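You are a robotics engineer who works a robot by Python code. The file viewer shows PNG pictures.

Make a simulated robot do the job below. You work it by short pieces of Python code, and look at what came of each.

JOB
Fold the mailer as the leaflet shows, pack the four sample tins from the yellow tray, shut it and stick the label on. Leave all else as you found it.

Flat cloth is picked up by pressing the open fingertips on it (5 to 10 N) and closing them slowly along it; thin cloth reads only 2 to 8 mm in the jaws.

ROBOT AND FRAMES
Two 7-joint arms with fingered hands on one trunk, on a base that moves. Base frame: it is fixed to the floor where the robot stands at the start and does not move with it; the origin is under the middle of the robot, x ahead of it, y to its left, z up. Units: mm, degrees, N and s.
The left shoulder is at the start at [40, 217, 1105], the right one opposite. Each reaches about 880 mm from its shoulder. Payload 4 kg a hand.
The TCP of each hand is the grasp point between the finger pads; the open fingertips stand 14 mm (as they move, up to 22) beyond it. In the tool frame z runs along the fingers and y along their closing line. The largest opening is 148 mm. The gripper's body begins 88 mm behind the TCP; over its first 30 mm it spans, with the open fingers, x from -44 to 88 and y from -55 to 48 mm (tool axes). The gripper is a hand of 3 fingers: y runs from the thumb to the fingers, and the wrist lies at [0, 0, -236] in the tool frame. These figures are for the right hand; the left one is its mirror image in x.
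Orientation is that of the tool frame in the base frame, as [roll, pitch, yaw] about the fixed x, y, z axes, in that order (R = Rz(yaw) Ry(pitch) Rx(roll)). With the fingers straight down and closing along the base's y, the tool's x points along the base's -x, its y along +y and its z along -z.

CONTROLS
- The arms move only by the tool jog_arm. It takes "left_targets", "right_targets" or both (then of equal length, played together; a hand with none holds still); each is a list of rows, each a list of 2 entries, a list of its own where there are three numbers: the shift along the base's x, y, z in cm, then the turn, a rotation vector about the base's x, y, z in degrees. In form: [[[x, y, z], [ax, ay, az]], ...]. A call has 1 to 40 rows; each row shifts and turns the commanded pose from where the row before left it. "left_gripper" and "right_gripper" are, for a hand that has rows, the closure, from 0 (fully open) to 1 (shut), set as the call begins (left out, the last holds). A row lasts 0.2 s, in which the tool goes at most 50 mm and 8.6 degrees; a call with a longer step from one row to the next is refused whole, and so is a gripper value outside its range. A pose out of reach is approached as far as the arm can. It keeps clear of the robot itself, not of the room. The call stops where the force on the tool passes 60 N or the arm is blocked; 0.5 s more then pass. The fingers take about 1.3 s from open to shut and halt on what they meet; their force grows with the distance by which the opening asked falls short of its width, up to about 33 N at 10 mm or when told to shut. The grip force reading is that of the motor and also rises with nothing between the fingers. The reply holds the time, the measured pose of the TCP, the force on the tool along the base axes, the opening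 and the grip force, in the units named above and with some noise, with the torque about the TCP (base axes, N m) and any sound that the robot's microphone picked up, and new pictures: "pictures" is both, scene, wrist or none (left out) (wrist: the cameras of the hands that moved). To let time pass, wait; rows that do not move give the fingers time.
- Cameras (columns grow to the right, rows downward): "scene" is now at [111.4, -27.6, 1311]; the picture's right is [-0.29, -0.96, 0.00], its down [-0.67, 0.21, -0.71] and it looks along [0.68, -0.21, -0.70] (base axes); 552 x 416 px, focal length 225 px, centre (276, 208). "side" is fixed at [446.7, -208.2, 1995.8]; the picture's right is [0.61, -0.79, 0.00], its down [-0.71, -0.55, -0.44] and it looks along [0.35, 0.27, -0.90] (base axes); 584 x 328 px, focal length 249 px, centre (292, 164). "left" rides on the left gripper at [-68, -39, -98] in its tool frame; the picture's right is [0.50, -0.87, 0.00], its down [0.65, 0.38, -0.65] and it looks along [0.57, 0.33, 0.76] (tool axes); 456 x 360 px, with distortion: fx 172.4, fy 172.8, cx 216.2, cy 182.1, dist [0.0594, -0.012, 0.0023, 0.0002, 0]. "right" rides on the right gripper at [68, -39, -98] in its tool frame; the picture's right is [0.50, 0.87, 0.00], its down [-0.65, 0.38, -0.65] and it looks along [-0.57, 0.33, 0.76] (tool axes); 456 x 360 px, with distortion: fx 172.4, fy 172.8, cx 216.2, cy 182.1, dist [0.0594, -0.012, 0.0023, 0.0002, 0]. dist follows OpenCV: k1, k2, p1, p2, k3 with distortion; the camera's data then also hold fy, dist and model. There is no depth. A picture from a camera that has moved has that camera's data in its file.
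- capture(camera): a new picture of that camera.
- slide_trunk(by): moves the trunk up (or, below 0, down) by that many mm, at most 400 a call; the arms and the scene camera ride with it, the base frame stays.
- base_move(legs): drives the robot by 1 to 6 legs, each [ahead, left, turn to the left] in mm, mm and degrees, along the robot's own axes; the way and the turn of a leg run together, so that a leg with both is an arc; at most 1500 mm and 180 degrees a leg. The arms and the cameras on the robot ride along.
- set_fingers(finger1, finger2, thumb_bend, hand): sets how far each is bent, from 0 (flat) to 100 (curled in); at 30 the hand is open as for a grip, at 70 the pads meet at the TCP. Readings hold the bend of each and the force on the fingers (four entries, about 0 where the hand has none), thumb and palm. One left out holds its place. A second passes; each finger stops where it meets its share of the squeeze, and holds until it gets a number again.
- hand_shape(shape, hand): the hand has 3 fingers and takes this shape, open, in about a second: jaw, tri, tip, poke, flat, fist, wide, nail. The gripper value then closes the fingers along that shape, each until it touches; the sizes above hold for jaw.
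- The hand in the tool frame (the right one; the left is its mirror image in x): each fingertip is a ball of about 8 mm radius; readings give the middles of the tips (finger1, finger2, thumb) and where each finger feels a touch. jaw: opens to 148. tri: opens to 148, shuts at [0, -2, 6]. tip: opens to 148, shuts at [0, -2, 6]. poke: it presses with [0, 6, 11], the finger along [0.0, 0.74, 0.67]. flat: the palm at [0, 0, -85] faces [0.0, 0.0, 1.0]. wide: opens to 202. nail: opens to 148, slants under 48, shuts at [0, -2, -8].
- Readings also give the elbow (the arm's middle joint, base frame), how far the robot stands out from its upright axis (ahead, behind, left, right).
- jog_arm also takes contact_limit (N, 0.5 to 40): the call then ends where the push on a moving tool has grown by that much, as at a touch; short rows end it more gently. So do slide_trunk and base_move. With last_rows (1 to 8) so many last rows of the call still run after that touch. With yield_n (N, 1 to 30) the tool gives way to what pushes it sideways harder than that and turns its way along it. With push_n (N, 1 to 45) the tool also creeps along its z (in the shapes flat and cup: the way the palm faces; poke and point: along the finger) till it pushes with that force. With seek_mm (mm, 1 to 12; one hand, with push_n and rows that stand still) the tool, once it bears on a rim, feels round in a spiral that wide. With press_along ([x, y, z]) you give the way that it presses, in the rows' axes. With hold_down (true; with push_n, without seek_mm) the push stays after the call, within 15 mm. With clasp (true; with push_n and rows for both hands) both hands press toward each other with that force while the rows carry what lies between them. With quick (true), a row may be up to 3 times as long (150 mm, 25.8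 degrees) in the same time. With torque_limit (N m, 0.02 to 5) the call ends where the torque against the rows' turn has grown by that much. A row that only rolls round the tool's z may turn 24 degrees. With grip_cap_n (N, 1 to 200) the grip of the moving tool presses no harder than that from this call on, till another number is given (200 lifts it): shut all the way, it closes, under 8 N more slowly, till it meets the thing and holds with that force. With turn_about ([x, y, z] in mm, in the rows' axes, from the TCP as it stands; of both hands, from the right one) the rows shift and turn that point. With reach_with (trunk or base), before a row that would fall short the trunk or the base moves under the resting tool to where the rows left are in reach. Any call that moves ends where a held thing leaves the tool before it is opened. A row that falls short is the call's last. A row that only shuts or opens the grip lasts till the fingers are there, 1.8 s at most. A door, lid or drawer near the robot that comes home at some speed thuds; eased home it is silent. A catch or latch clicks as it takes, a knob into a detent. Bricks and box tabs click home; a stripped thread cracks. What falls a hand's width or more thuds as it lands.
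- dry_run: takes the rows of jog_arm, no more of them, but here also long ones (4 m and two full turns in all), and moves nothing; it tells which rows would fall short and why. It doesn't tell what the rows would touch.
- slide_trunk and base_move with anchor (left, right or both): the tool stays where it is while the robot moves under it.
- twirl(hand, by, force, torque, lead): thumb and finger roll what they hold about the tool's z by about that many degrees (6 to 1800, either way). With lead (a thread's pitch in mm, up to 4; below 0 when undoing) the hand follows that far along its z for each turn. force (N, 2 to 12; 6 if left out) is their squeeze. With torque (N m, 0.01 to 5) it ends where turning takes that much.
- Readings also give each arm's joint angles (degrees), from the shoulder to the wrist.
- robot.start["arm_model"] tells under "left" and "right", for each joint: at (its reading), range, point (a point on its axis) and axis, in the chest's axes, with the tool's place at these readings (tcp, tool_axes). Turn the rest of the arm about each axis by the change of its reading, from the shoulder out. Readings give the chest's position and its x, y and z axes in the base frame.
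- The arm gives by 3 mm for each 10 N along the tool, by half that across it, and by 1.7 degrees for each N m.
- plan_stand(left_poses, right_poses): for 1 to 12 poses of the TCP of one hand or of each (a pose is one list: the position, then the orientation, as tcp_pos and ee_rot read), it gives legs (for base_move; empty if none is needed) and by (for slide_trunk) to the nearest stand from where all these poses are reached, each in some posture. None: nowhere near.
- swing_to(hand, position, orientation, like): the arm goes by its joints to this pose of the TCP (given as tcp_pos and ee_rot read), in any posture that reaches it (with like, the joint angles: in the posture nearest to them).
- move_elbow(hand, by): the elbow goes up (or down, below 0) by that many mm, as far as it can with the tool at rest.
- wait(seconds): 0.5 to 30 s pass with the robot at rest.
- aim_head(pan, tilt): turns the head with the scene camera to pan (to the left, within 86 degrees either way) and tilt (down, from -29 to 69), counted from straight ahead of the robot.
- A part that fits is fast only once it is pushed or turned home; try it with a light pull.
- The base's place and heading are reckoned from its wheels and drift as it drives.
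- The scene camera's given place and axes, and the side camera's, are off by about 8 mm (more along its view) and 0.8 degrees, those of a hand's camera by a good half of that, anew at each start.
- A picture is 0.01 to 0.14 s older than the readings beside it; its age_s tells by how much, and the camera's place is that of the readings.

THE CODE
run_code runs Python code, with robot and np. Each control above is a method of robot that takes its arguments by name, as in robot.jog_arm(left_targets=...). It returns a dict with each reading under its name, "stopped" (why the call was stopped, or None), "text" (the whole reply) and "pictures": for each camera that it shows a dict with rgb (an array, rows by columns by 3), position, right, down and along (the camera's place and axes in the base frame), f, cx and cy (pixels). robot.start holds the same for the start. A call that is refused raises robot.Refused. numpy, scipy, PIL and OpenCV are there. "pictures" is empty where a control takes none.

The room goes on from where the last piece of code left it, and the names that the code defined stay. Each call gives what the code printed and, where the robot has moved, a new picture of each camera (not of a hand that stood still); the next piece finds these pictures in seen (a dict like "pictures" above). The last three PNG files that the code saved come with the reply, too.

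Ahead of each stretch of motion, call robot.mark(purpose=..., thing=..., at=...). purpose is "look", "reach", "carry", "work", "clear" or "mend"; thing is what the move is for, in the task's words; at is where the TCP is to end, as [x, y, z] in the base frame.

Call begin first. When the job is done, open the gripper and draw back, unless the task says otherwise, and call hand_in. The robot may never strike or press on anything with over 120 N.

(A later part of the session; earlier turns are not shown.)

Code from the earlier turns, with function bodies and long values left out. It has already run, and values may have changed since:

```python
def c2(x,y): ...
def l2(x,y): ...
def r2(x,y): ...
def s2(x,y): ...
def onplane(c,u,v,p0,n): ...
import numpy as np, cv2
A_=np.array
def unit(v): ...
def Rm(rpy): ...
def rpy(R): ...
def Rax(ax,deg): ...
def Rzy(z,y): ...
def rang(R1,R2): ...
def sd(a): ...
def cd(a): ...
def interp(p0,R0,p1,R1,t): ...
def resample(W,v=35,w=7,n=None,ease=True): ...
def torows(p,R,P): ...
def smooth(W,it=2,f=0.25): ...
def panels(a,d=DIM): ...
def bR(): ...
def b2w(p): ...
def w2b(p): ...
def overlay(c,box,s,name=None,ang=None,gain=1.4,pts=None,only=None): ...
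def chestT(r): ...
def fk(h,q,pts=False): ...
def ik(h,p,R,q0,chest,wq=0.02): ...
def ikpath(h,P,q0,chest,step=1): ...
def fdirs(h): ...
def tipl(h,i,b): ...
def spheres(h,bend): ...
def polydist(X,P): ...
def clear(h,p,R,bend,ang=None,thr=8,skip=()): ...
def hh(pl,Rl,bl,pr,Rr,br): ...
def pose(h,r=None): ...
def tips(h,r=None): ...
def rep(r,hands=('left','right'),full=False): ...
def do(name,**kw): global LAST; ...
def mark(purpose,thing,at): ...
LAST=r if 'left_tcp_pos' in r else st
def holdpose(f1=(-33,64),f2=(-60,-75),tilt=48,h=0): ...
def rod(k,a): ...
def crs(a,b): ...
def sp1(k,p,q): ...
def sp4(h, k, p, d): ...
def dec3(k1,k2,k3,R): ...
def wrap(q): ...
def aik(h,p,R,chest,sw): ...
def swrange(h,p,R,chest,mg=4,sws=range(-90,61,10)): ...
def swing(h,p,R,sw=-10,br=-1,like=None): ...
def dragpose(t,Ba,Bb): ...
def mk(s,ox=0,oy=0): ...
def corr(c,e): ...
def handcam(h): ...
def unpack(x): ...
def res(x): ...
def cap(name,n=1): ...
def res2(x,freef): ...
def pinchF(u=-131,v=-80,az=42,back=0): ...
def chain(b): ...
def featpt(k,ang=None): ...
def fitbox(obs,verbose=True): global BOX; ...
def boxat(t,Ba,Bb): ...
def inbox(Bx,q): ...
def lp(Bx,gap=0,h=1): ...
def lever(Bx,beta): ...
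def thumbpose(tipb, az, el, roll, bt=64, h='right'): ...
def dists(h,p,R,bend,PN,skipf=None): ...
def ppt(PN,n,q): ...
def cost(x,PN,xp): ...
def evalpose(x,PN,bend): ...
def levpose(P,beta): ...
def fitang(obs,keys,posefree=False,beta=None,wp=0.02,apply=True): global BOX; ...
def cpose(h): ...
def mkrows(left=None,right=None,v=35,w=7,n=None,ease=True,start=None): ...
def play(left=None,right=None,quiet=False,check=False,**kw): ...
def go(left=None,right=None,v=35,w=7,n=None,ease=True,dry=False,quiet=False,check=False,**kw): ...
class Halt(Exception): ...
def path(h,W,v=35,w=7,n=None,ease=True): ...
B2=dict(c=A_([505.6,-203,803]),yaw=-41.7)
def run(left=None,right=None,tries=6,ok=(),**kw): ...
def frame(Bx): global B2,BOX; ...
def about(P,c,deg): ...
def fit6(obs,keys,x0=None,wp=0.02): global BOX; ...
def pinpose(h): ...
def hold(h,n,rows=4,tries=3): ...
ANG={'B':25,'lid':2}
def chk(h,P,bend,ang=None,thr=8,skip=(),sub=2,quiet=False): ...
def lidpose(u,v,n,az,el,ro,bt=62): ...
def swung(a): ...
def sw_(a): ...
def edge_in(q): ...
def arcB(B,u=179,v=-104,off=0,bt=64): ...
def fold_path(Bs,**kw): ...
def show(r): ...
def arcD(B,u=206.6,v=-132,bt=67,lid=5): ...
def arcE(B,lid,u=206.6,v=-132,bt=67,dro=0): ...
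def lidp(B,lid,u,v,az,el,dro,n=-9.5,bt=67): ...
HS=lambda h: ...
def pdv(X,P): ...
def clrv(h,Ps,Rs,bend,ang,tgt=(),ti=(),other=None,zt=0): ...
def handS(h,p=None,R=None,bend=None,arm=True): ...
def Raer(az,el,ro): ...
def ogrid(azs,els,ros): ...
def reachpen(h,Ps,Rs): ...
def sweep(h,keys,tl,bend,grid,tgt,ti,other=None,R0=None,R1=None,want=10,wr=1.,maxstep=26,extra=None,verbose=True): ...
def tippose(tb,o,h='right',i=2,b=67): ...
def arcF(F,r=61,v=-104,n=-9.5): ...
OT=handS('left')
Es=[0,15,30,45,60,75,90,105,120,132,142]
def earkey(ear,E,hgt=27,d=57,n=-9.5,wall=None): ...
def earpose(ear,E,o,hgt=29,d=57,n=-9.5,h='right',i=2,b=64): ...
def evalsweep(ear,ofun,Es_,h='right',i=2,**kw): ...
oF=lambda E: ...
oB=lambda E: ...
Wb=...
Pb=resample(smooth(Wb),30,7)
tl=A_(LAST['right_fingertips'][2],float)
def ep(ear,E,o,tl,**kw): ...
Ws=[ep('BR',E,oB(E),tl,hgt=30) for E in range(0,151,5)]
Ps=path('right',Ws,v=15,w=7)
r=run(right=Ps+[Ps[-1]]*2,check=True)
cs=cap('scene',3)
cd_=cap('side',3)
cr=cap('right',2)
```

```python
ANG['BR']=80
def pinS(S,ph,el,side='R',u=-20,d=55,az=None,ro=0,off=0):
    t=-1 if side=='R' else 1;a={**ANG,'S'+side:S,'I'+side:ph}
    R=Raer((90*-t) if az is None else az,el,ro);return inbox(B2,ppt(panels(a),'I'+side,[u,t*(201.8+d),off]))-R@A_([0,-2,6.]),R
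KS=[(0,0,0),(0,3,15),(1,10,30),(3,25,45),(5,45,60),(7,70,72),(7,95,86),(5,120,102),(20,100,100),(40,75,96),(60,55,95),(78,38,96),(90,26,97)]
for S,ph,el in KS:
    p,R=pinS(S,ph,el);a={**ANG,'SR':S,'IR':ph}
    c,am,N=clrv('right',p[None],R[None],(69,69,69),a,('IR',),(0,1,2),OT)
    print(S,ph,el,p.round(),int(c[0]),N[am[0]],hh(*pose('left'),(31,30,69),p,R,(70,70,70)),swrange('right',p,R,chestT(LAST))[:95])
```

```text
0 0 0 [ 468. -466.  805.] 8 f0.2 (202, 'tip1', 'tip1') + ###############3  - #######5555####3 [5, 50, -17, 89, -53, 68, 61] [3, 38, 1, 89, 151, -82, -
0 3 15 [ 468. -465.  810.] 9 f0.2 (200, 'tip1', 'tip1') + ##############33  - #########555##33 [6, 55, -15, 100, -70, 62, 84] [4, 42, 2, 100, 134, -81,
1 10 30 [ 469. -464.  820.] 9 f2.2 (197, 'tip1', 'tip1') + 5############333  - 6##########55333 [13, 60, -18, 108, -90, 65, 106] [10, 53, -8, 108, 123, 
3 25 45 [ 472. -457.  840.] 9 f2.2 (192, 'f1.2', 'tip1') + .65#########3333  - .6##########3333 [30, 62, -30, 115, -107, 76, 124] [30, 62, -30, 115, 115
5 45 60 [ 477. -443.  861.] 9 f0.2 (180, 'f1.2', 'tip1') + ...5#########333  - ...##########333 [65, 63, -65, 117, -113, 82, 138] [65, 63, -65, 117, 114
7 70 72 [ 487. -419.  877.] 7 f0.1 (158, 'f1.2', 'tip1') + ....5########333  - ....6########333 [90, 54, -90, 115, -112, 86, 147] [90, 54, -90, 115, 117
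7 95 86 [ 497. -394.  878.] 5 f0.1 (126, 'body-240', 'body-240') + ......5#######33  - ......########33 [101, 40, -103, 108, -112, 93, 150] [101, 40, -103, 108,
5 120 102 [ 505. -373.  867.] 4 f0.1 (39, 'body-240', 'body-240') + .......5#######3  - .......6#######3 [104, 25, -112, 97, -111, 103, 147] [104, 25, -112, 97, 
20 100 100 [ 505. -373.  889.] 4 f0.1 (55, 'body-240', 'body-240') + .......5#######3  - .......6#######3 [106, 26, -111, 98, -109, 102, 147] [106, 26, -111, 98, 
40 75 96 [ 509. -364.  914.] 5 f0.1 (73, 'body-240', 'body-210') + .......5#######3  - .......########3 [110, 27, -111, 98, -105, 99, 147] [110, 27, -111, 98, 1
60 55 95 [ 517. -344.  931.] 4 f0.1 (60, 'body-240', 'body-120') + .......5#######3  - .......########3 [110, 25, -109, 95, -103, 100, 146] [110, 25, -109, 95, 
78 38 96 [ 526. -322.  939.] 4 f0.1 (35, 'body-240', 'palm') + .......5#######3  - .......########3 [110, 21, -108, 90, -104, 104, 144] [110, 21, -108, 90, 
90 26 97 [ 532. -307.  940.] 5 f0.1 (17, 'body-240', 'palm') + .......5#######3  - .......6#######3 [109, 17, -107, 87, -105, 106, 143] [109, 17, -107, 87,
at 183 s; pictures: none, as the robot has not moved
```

```python
Wb=[cpose('right')]+[ep('BR',E,oB(E),tl,hgt=30,n=-11) for E in (135,115,95)]+[(lambda R:(b2w([22,-170,40])-R@tl,R))(Raer(97,15,31)),(lambda R:(b2w([10,-230,45])-R@tl,R))(Raer(95,14,24))]
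Pb=resample(smooth(Wb),28,7,ease=False)
chk('right',Pb,(24,30,58),thr=8,skip=('BR',))
def hp(q,o): R=Raer(*o);return b2w(q)-R@A_([0,-2,6.]),R
Wc=[Pb[-1],hp([-5,-290,62],[93,10,12]),hp([-20,-308,20],[90,2,2]),hp([-20,-303,-5],[90,0,0])]
Pc=resample(smooth(Wc)+[hp([-20,-257,-3],[90,0,0])],26,7)
chk('right',Pc,lambda t:(24+30*min(1,2.5*t),30+24*min(1,2.5*t),55),thr=12)
print(robot.dry_run(right_targets=torows(*cpose('right'),Pb+Pc))['text'],LAST['right_shape'])
```

```text
chk right 6 {'DR:f1.0': (4.1, 0.0)}
  chk right 9 {'IR:tip0': (7.8, 6.5), 'IR:tip1': (7.8, 6.5), 'IR:f0.2': (8.5, 6.5), 'IR:f1.2': (8.5, 6.5), 'table:tip1': (11.4, 7.5), 'table:f1.2': (11.7, 7.5)}
every row is in reach
right fingertips at the last pose, as now bent (base frame): [[399.0, -433.0, 847.0], [537.0, -486.0, 843.0], [474.0, -452.0, 772.0]] fingers
at 183 s; pictures: scene, side
```

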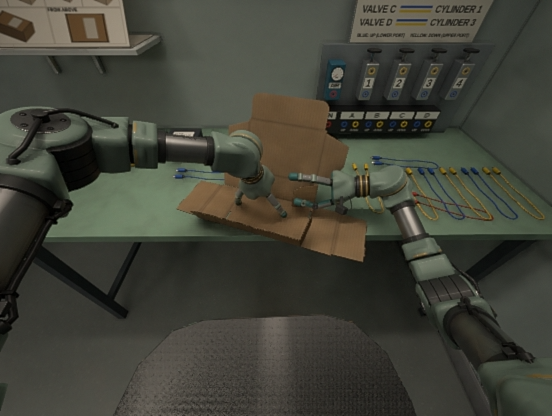

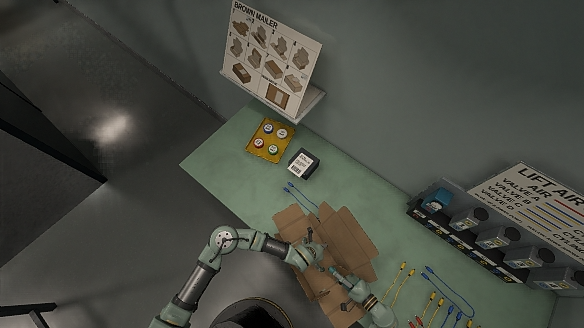

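```python
Wb[-1]=(lambda R:(b2w([8,-232,60])-R@tl,R))(Raer(95,13,22))
Pb=resample(smooth(Wb),28,7,ease=False)
mark('clear','mailer right back ear',Pb[-1][0])
r=run(right=Pb,check=True,quiet=True)
Wc=[Pb[-1],hp([-6,-295,72],[93,10,12]),hp([-20,-310,25],[90,2,2]),hp([-20,-303,-6],[90,0,0])]
Pc=resample(smooth(Wc)+[hp([-20,-257,-4],[90,0,0])],22,7)
mark('reach','mailer right inner wall',Pc[-1][0])
r=run(right=Pc,check=True,right_gripper=0.6);print(r['right_fingertips'],r['right_shape'])
cs=cap('scene',3);cd_=cap('side',3);cr=cap('right',2)
overlay(cs,(165,85,400,295),5,'a.png');overlay(cd_,(262,190,392,328),8,'b.png');overlay(cr,(0,0,456,360),2.5,'c.png')
```

```text
t 187.3 stopped: None
  right p [469.2, -465.2, 801.0] rot [89.9, -0.1, 157.9] F [-1.1, 0.1, -0.3] T [0.0, -0.01, -0.01] w 58.9 gf 0.0 bend [54.0, 54.0, 54.0] ff [0.1, 0.0, 0.0, 0.0, 0.0, 0.1]
    q [3.5, 30.7, 8.9, 88.5, -88.8, 91.3, 69.8] elbow [106.4, -622.2, 795.9] tips(box) [[-52.6, -255.7, 17.5], [13.8, -255.5, 16.9], [-19.7, -255.5, -40.0]]
  >> left_still pressing with: 24
  >> left_touch: [[-74.4, 45.7, 13.4], [76.8, 45.2, 11.4], -]
  >> right joints allow a turn about the tool's z of: [100.0, -240.0]
   cmd-meas right [-1.4 -1.2  0. ] 0.3
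[[33.5, 19.4, 5.5], [-32.9, 18.9, 6.1], [0.5, -38.0, 5.8]] jaw
at 187 s; pictures: scene, right, side, a.png, b.png, c.png
```

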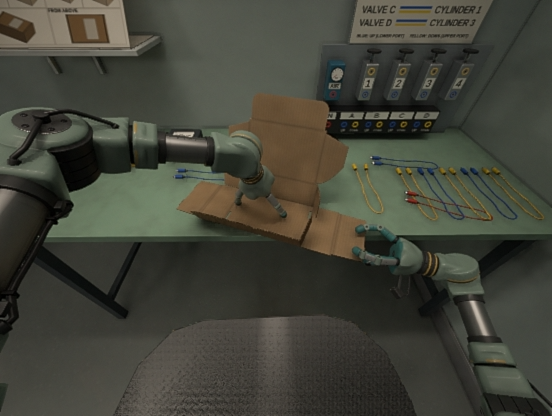

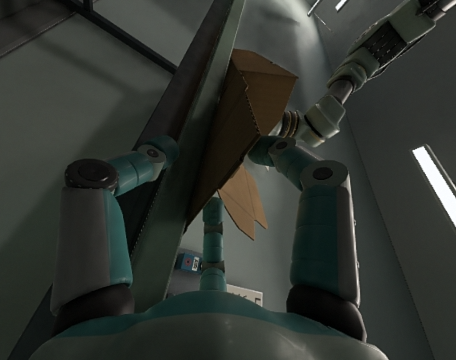

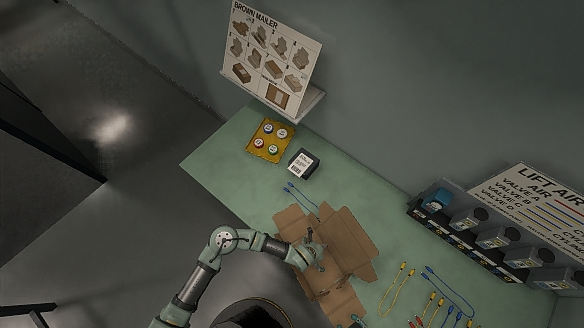

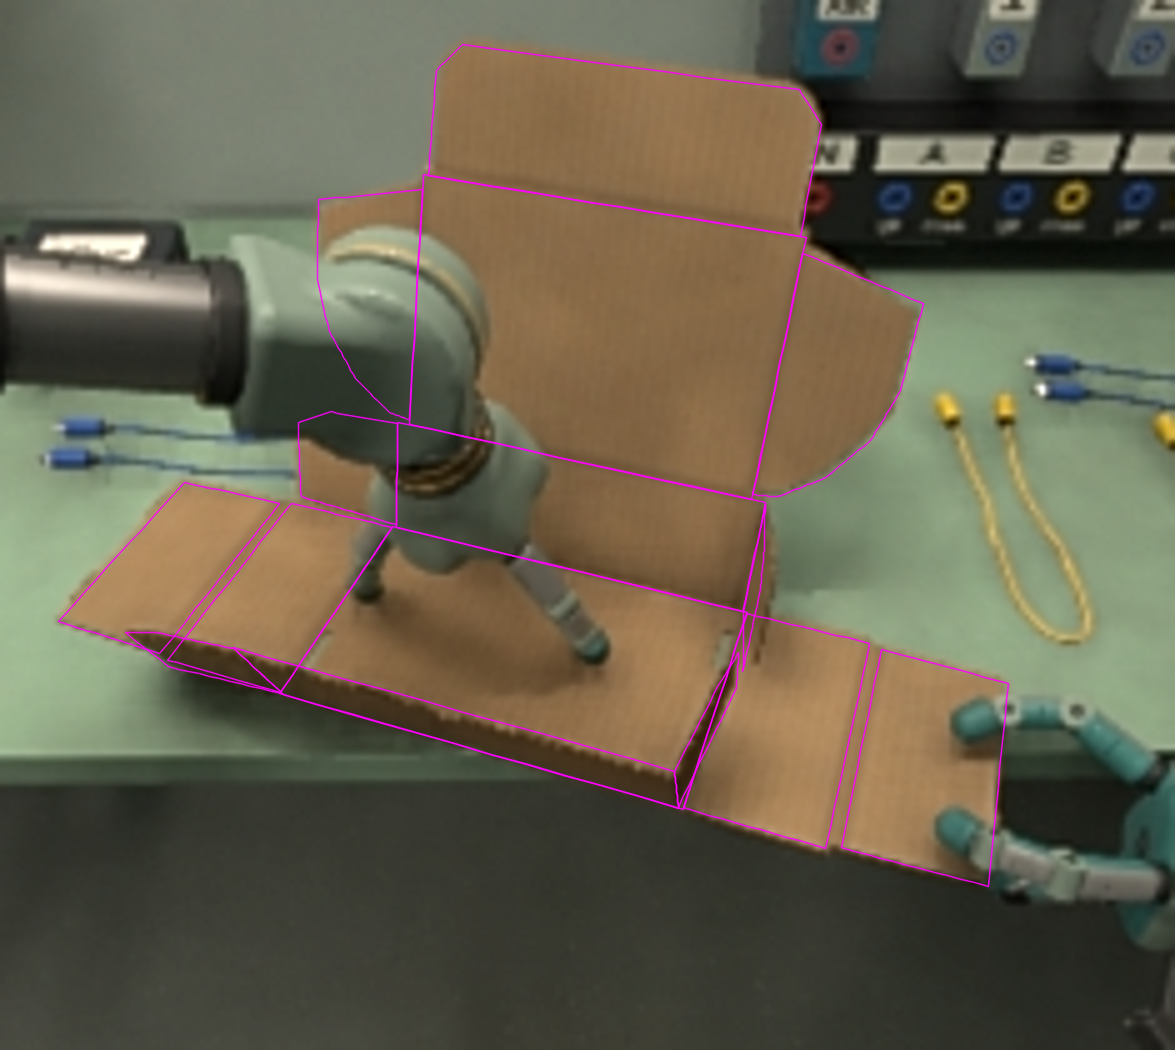

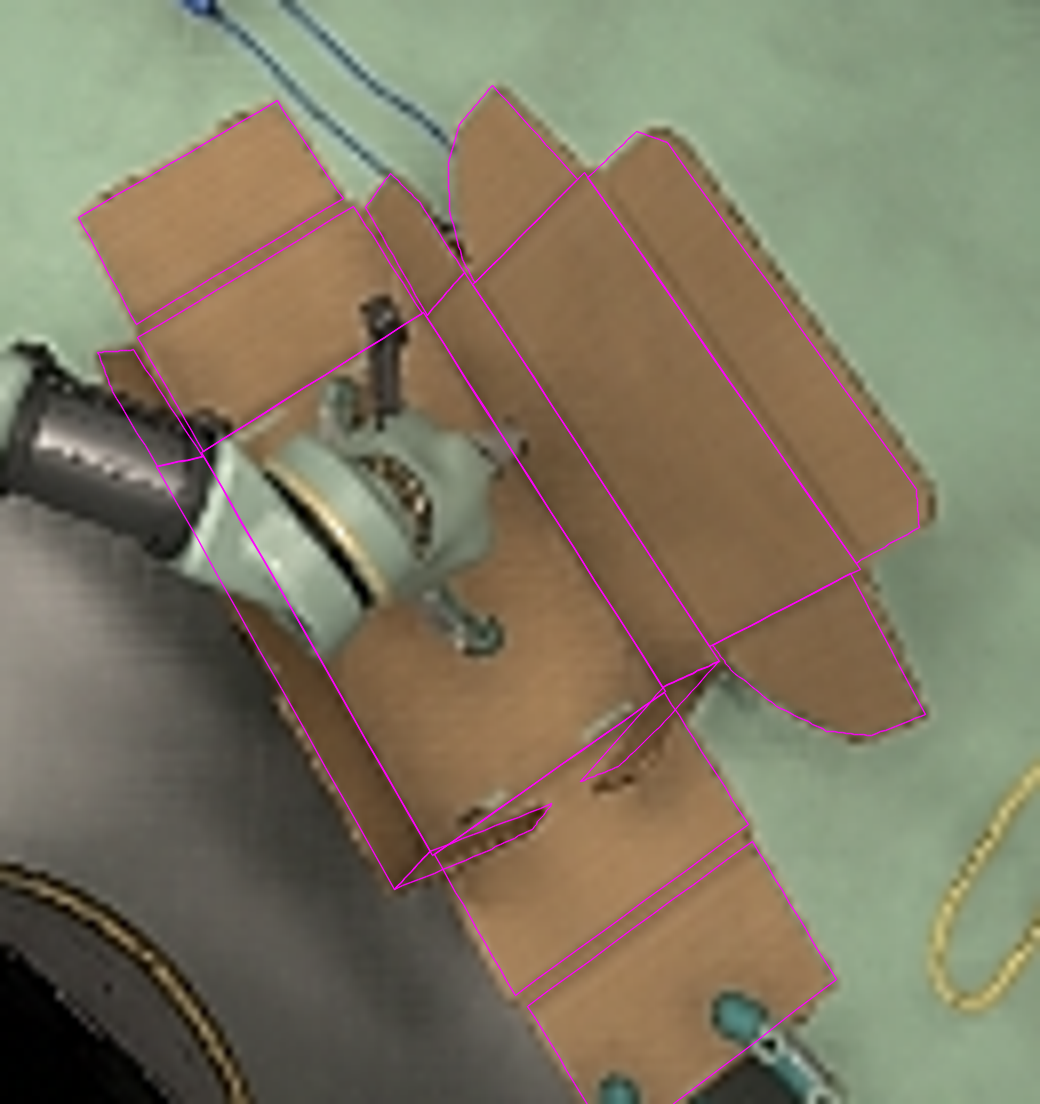

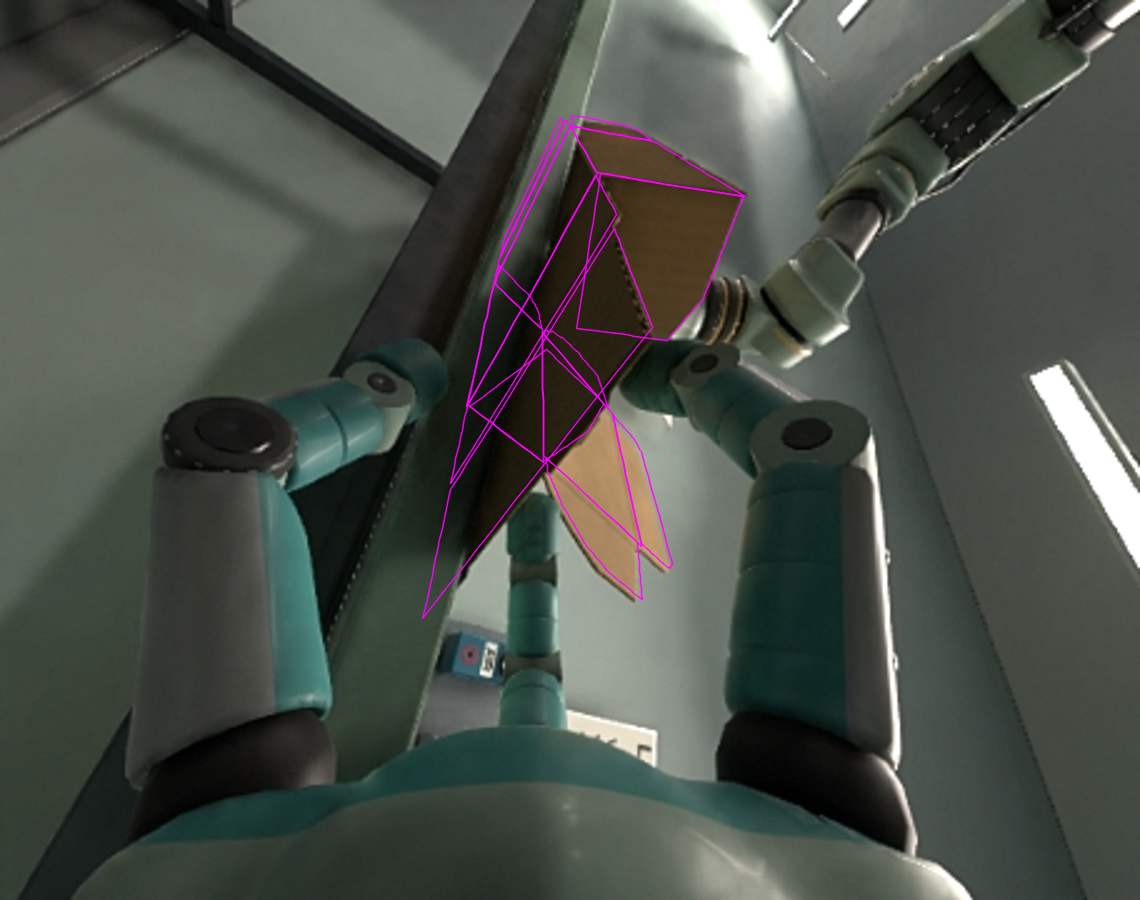

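```python
ANG['BR']=73
G=pinS(0,0,0,off=0.5)
KS=[(0,0,0),(0,3,15),(1,10,30),(3,25,45),(5,45,60),(7,70,72),(7,95,86),(5,116,98),(20,100,98),(40,75,95),(60,55,93),(75,40,93),(86,29,93)]
PK=resample([pinS(*k) for k in KS[:8]],12,7)
print(len(PK),robot.dry_run(right_targets=torows(*cpose('right'),[G]+PK+resample([pinS(*k) for k in KS[7:]],16,7)))['text'])
mark('work','mailer right inner wall',G[0])
r=run(right=[G]*6,right_gripper=1.0,grip_cap_n=20);print(r['right_fingertips'])
cr=cap('right',2);overlay(cr,(0,0,456,360),2.5,'c.png')
```

```text
17 every row is in reach
right fingertips at the last pose, as now bent (base frame): [[507.0, -282.0, 934.0], [568.0, -307.0, 934.0], [516.0, -347.0, 937.0]]
t 189.1 stopped: None
  right p [468.5, -463.3, 806.1] rot [89.9, -0.1, 157.9] F [0.7, 0.2, -0.3] T [-0.03, 0.02, 0.02] w 12.6 gf 0.0 bend [67.0, 64.0, 67.0] ff [0.0, 0.1, 0.0, 0.0, 0.0, 0.0]
    q [3.5, 30.8, 9.1, 89.3, -88.8, 91.0, 70.7] elbow [103.2, -627.6, 795.2] tips(box) [[-31.0, -254.0, 8.7], [-4.1, -253.2, 12.9], [-20.9, -253.9, -9.7]]
  >> left_mean force: [0.02, 0.88, 23.79]
  >> left_still pressing with: 24
  >> left_touch: [[-75.6, 45.0, 13.1], [76.6, 45.0, 11.4], -]
  >> right_mean force: [-0.03, -0.11, 0.1]
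  >> right joints allow a turn about the tool's z of: [100.0, -240.0]
   cmd-meas right [-0.6 -2.9 -0.6] 0.3
[[10.5, 5.6, 5.8], [-16.4, 9.8, 6.8], [0.4, -12.8, 5.9]]
at 189 s; pictures: scene, right, side, c.png
```

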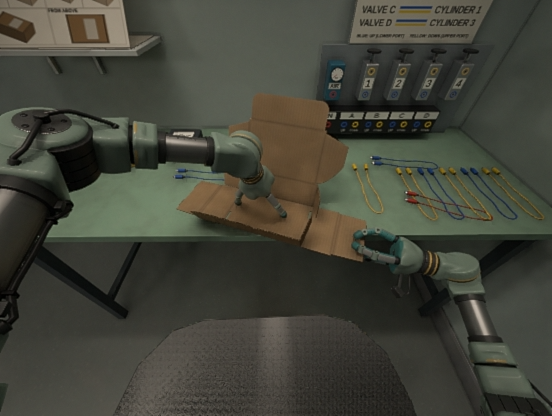

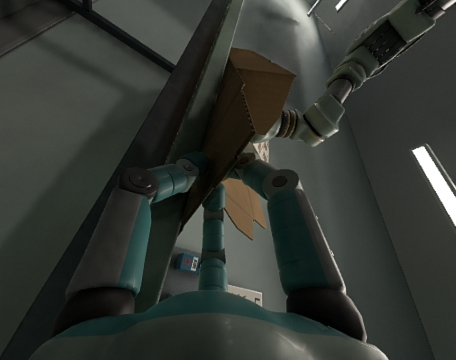

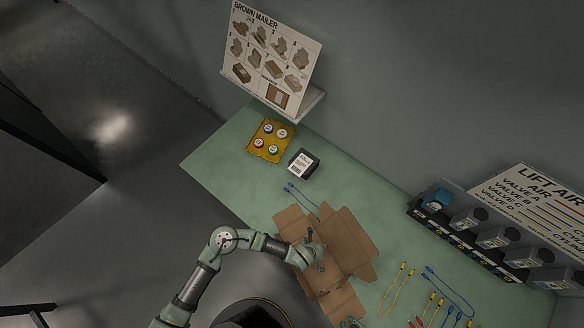

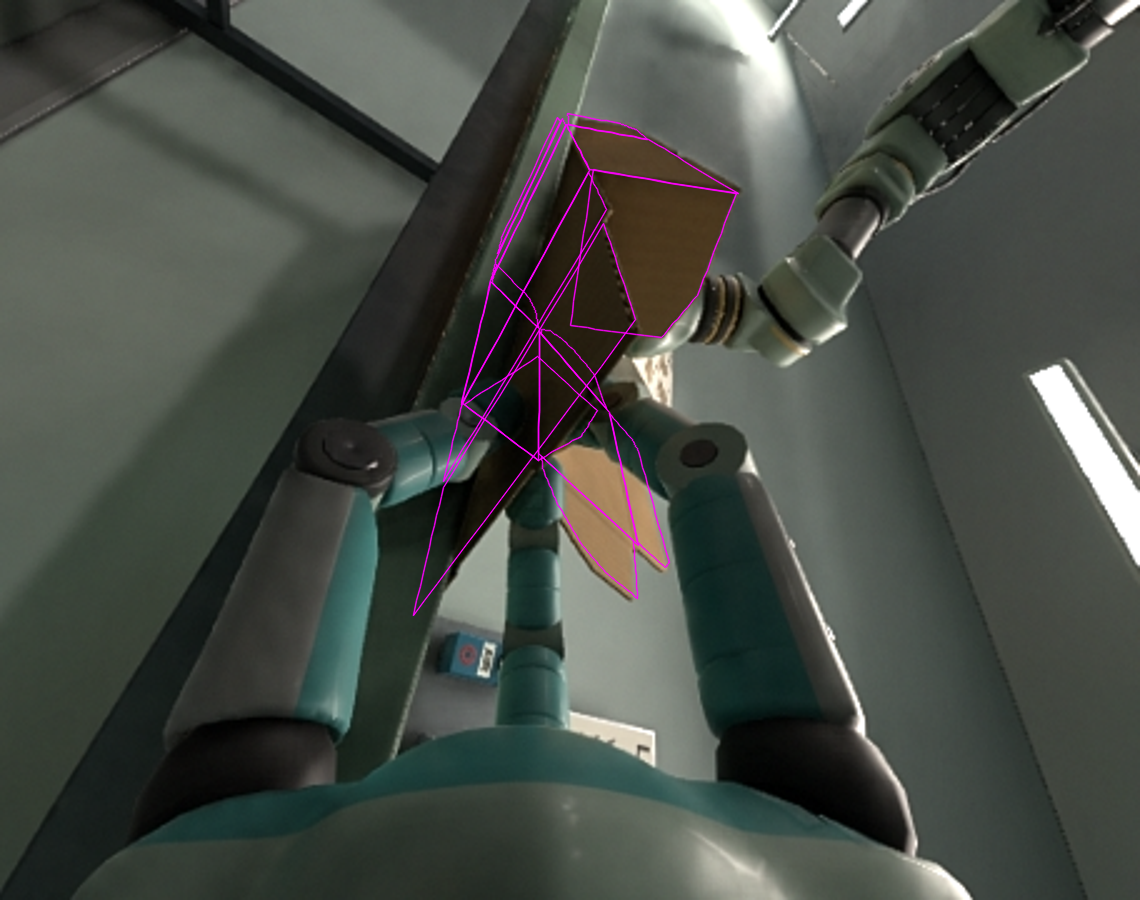

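```python
r=do('wait',seconds=0.8);rep(r,['right']);print(r['right_fingertips'])
```

```text
t 190.0 stopped: None
  right p [468.7, -463.2, 806.3] rot [89.9, -0.1, 157.9] F [0.7, 0.8, -0.6] T [0.01, 0.0, 0.0] w 5.2 gf 17.0 bend [69.0, 70.0, 67.0] ff [0.9, 1.7, 0.1, 0.0, 1.1, 0.1]
    q [3.5, 30.8, 9.1, 89.3, -88.8, 91.0, 70.7] elbow [109.9, -624.5, 797.4] tips(box) [[-28.9, -253.7, 8.4], [-14.0, -253.7, 8.1], [-20.2, -253.7, -8.8]]
  >> left_mean force: [-0.3, 0.77, 23.82]
  >> left_still pressing with: 24
  >> left_touch: [[-74.7, 45.2, 13.2], [76.4, 44.8, 12.2], -]
  >> right_mean force: [-0.24, 0.03, 0.12]
  >> right_touch: [[3.5, 1.5, 6.3], [-5.3, -0.3, 5.9], [0.6, -5.4, 6.7]]
[[8.6, 5.1, 6.0], [-6.3, 4.8, 6.0], [-0.2, -12.1, 6.0]]
at 190 s; pictures: scene, right, side
```

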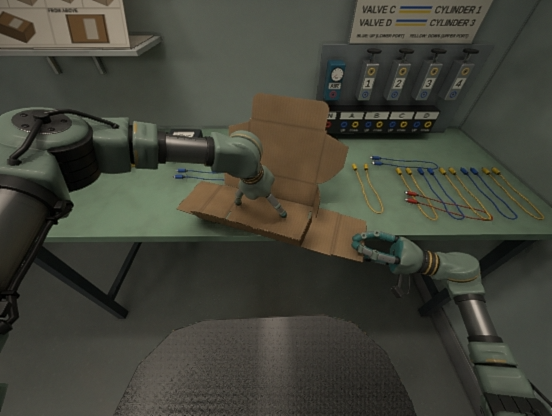

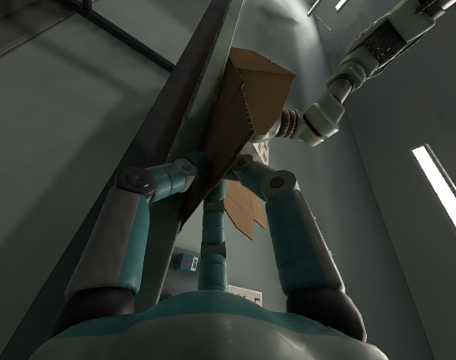

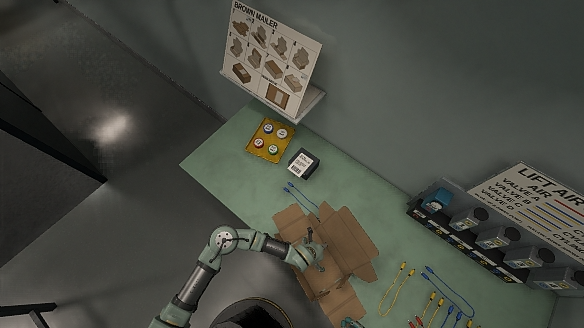

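```python
def pinS(S,ph,el,side='R',u=-20,d=53,az=None,ro=0,off=0):
    t=-1 if side=='R' else 1;a={**ANG,'S'+side:S,'I'+side:ph}
    R=Raer((90*-t) if az is None else az,el,ro);return inbox(B2,ppt(panels(a),'I'+side,[u,t*(201.8+d),off]))-R@A_([0,-3,6.]),R
W=[pinS(*k,d=np.interp(k[1],[0,25],[55,53])) for k in KS[1:5]]
P=[cpose('right')]*2+path('right',W,v=10,w=7,ease=False)
mark('work','mailer right inner wall',P[-1][0])
r=run(right=P+[P[-1]]*2,check=True);print(r['right_fingertips'])
ANG.update({'SR':5,'IR':45})
cs=cap('scene',3);cd_=cap('side',3);cr=cap('right',2)
overlay(cs,(165,85,400,295),5,'a.png');overlay(cr,(0,0,456,360),2.5,'c.png')
```

```text
t 193.1 stopped: None
  right p [478.6, -438.2, 860.9] rot [149.8, 0.2, 157.8] F [-0.4, -2.0, 0.4] T [0.07, -0.03, -0.02] w 5.4 gf 19.8 bend [71.0, 71.0, 68.0] ff [0.1, 0.0, 0.1, 0.1, 17.8, 0.1]
    q [41.8, 49.9, -29.4, 117.3, -134.7, 110.6, 125.3] elbow [240.0, -706.8, 939.3] tips(box) [[-24.8, -226.5, 56.9], [-15.9, -227.5, 55.6], [-19.9, -239.4, 48.6]]
  >> left_mean force: [-0.17, 0.68, 24.33]
  >> left_still pressing with: 24
  >> left_touch: [[-75.4, 45.6, 12.6], [76.0, 44.5, 11.5], -]
  >> right_mean force: [-0.45, -2.02, 1.03]
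  >> right_touch: [-, -, [0.5, -6.3, 4.8]]
  >> right joints allow a turn about the tool's z of: [70.0, -310.0]
   cmd-meas right [-0.4 -2.3 -0.7] 0.5
[[4.4, 4.9, 4.0], [-4.5, 3.4, 4.7], [-0.6, -10.4, 4.7]]
at 193 s; pictures: scene, right, side, a.png, c.png
```

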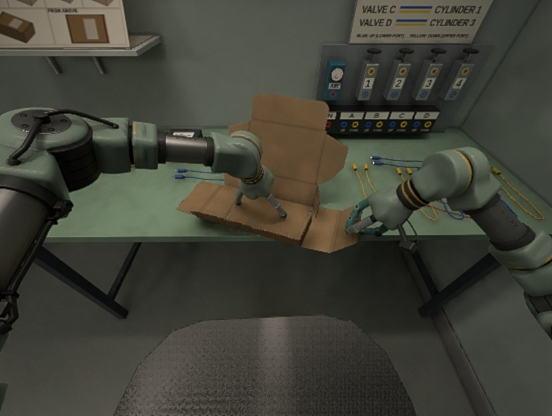

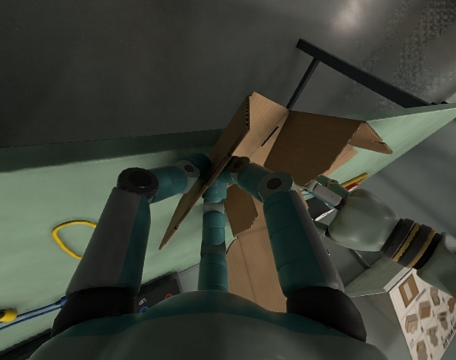

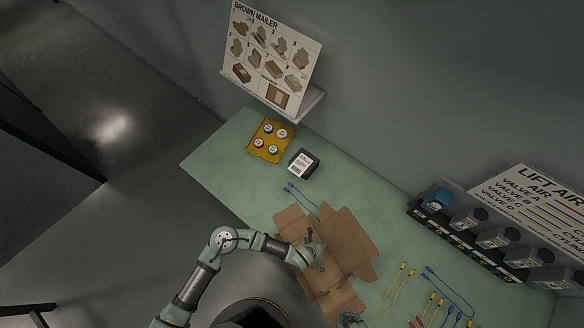

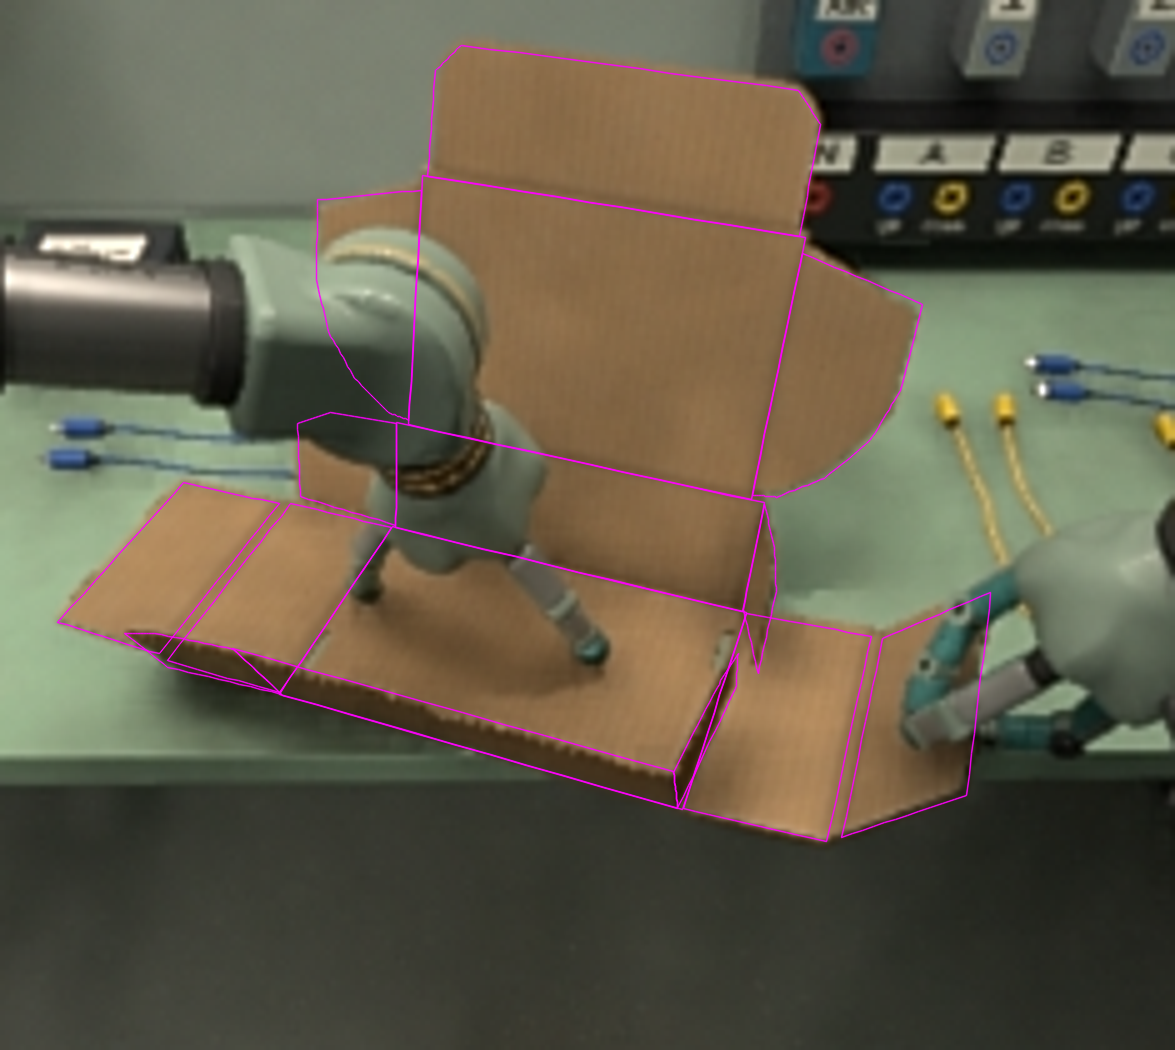

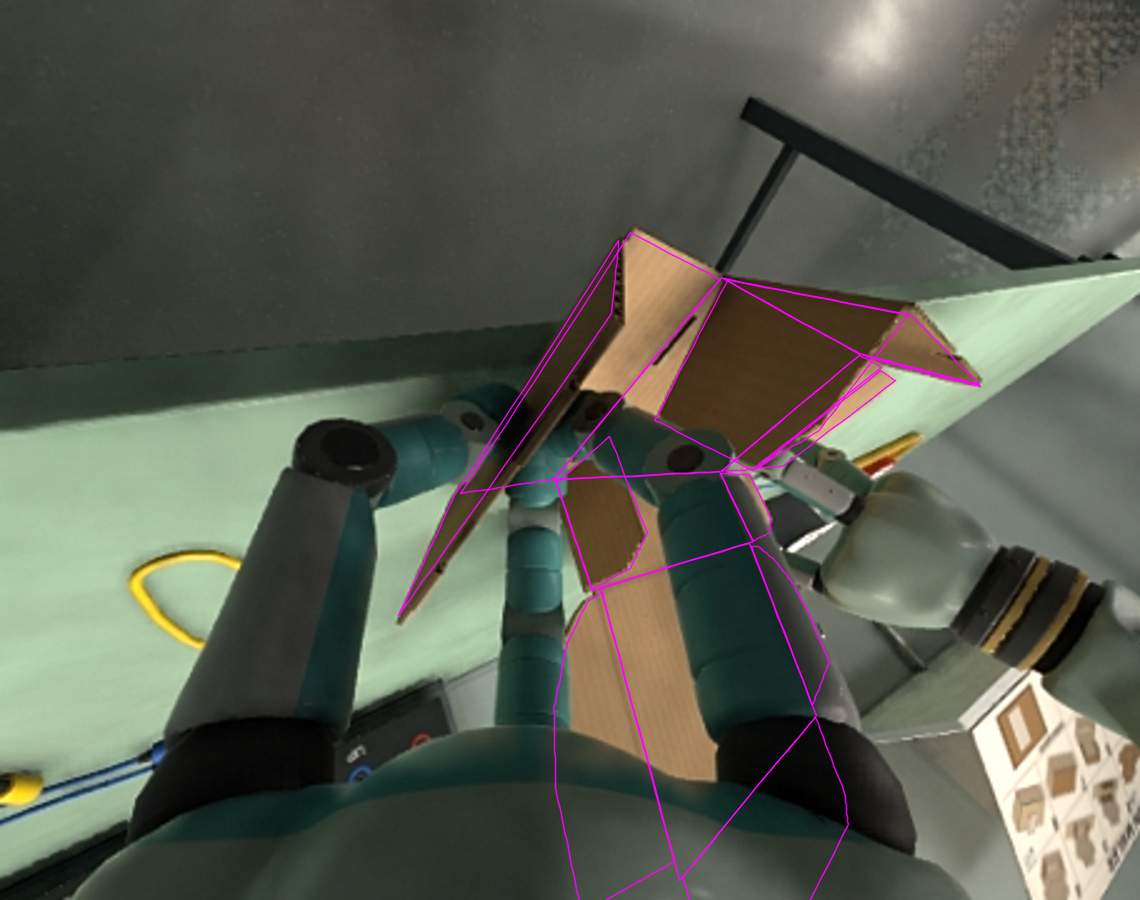

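```python
P=path('right',[pinS(*k) for k in KS[5:8]],v=12,w=7)
mark('work','mailer right inner wall',P[-1][0])
r=run(right=P+[P[-1]],check=True);print(r['right_fingertips'])
ANG.update({'SR':5,'IR':116})
cs=cap('scene',3);cd_=cap('side',3);cr=cap('right',2)
overlay(cs,(165,85,400,295),5,'a.png');overlay(cr,(0,0,456,360),2.5,'c.png');overlay(cs,(290,200,360,265),16,'b.png',ang=False)
```

```text
t 195.2 stopped: None
  right p [503.9, -377.9, 866.9] rot [-171.5, 0.1, 157.8] F [-3.9, -9.0, 1.7] T [-0.41, 0.15, -0.01] w 6.9 gf 20.0 bend [71.0, 71.0, 67.0] ff [5.0, 4.4, 0.0, 0.1, 30.4, 0.0]
    q [83.5, 29.5, -80.9, 99.4, -143.9, 133.4, 132.0] elbow [385.1, -588.1, 1071.4] tips(box) [[-23.7, -163.1, 59.2], [-14.9, -164.8, 58.8], [-19.8, -178.9, 61.1]]
  >> left_still pressing with: 24
  >> left_touch: [[-76.2, 44.7, 11.9], [75.4, 45.2, 12.4], -]
  >> right_touch: [[22.7, 6.9, -16.9], [-21.9, 7.2, -15.1], [0.4, -7.2, 6.1]]
  >> right joints allow a turn about the tool's z of: [50.0, -320.0]
   cmd-meas right [-0.2  1.2  0.1] 0.6
[[4.4, 4.9, 4.0], [-4.5, 3.4, 4.7], [0.3, -10.9, 4.5]]
at 195 s; pictures: scene, right, side, a.png, c.png, b.png
```

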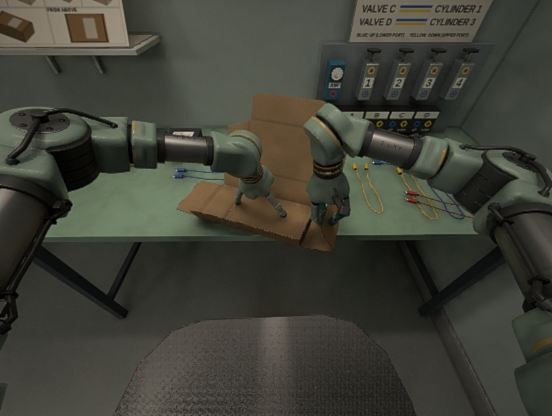

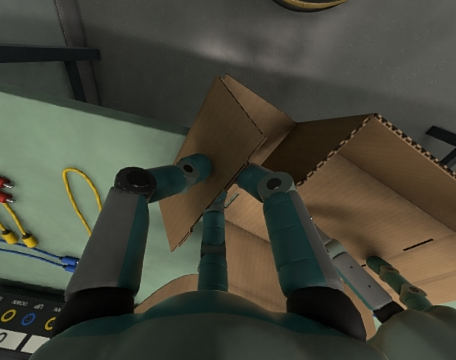

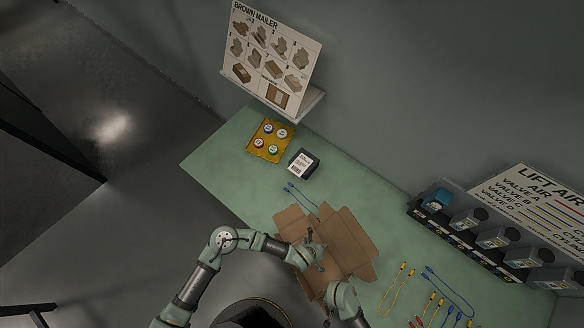

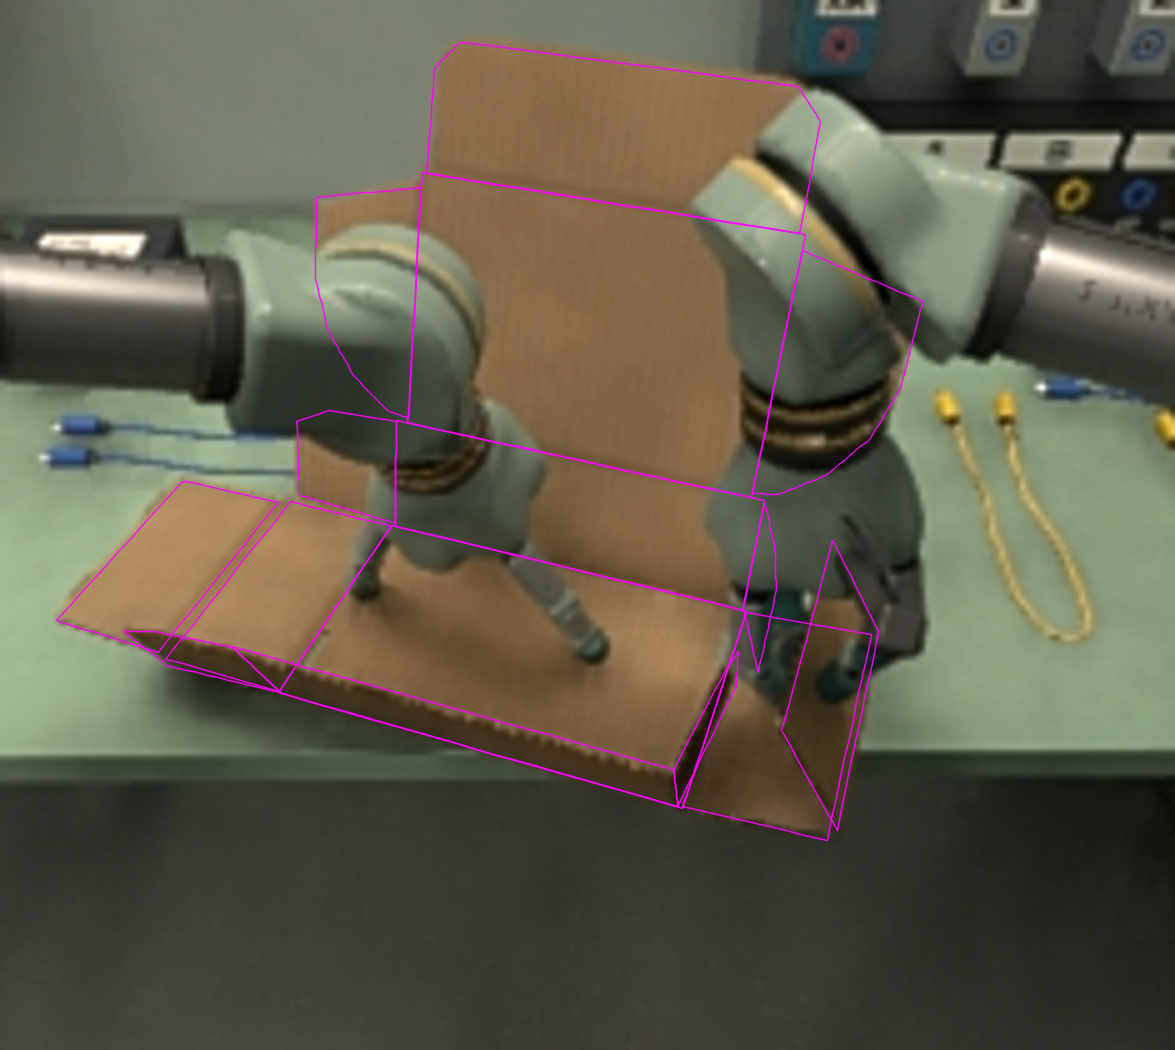

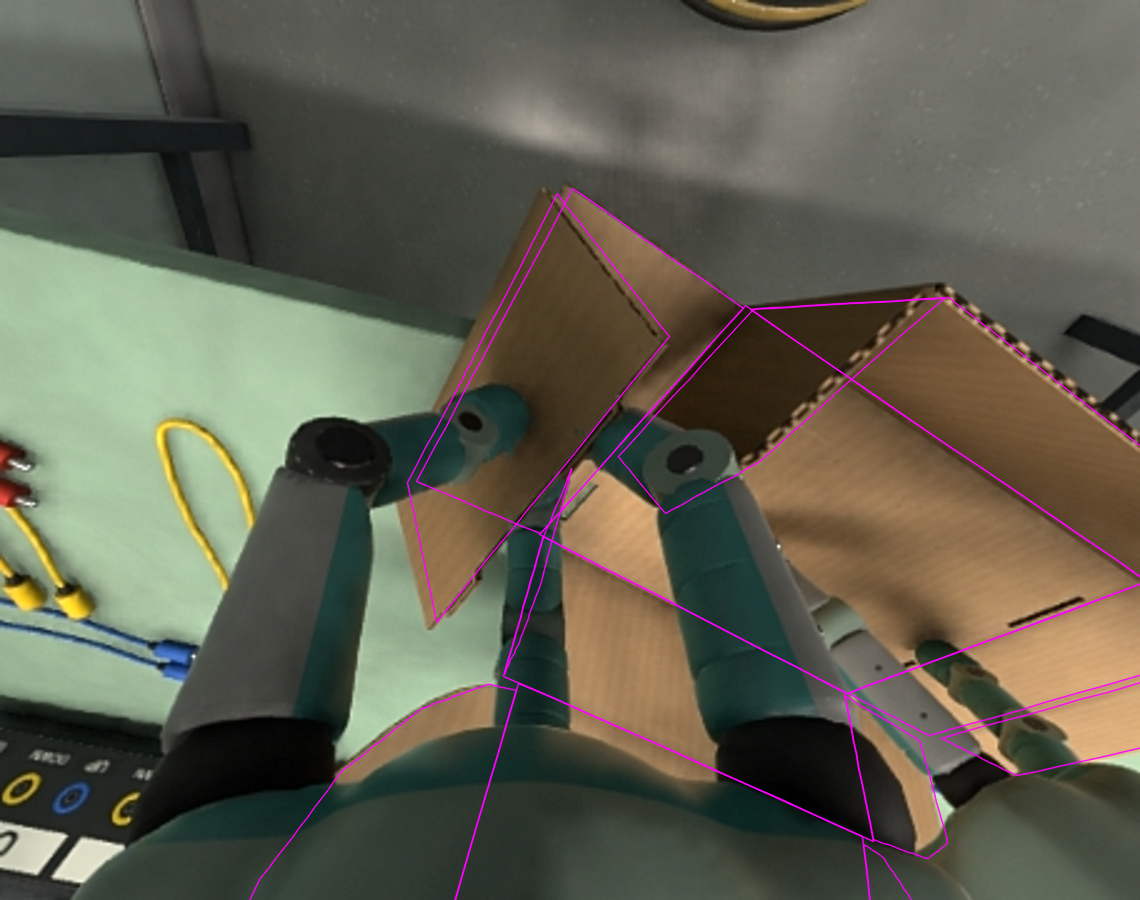

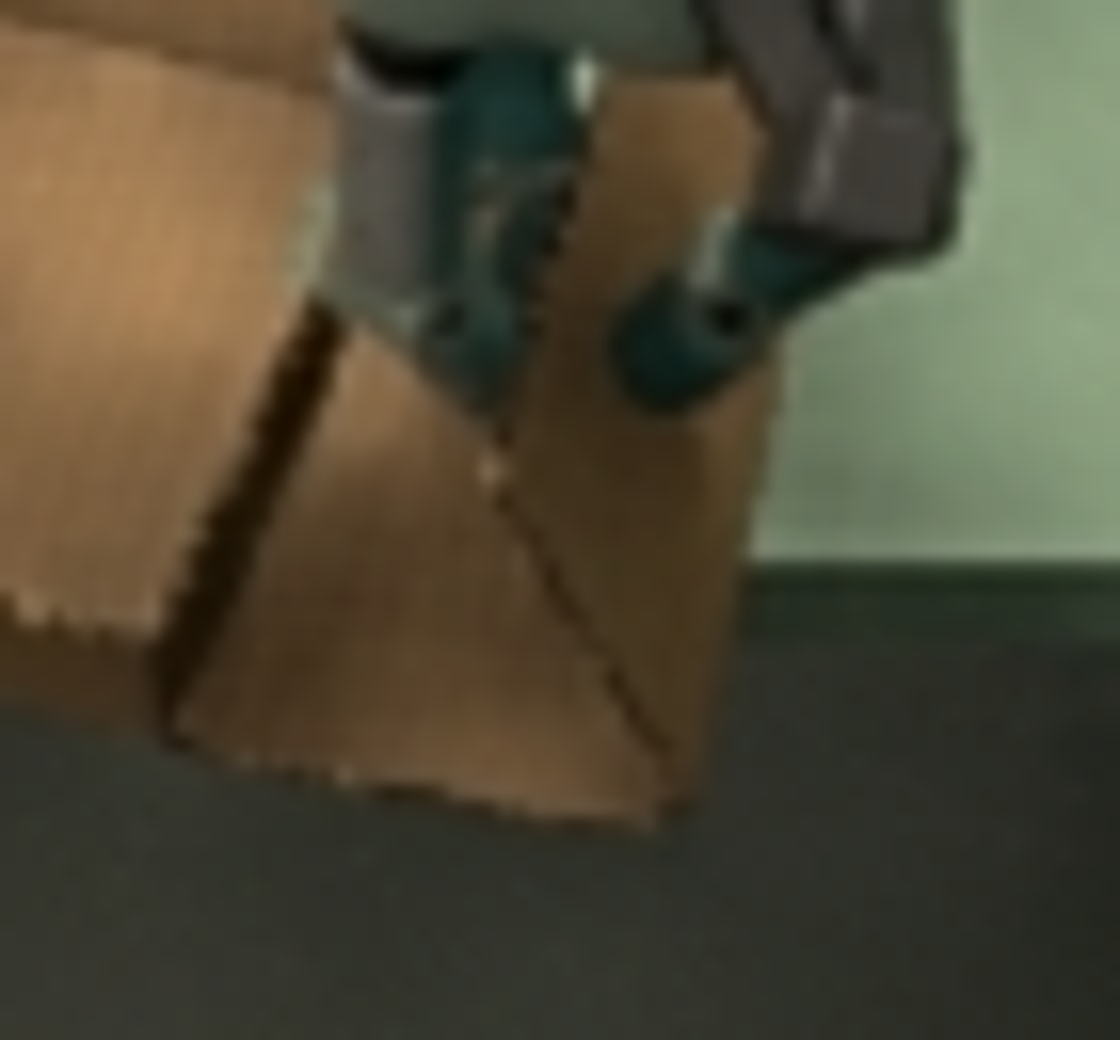

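```python
KR=[(8,106,98),(20,94,97),(40,72,95),(60,52,94),(75,37,94),(87,26,95)]
print([hh(*pose('left'),(31,30,69),*pinS(*k),(70,70,70)) for k in KR[-2:]])
P=path('right',[pinS(*k) for k in KR],v=12,w=7)
mark('work','mailer right side wall',P[-1][0])
r=run(right=P+[P[-1]],check=True);print(r['right_fingertips'])
ANG.update({'SR':87,'IR':26,'FR':88,'BR':88})
cs=cap('scene',3);cd_=cap('side',3);cr=cap('right',2)
overlay(cs,(165,85,400,295),5,'a.png');overlay(cr,(0,0,456,360),2.5,'c.png');overlay(cd_,(262,190,392,328),8,'b.png')
```

```text
[(46, 'body-240', 'palm'), (27, 'body-240', 'palm')]
t 197.9 stopped: None
  right p [531.2, -311.1, 936.5] rot [-174.9, -0.1, 158.0] F [-1.1, -3.6, -9.0] T [-0.03, 0.0, 0.02] w 6.1 gf 19.5 bend [71.0, 71.0, 68.0] ff [0.1, 0.2, 0.0, 0.0, 17.2, 0.0]
    q [92.2, 20.5, -81.0, 89.6, -136.8, 132.6, 132.5] elbow [408.9, -535.0, 1127.7] tips(box) [[-23.4, -91.2, 128.9], [-14.4, -92.3, 128.5], [-18.8, -105.3, 131.0]]
  >> left_still pressing with: 24
  >> left_touch: [[-74.9, 45.0, 12.9], [76.9, 45.3, 11.5], -]
  >> right_touch: [-, -, [-0.2, -5.1, 6.2]]
  >> right joints allow a turn about the tool's z of: [60.0, -230.0]
   cmd-meas right [-2.  -2.1  3.1] 0.2
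[[4.5, 4.4, 4.2], [-4.5, 3.4, 4.7], [-0.1, -9.8, 3.4]]
at 198 s; pictures: scene, right, side, a.png, c.png, b.png
```

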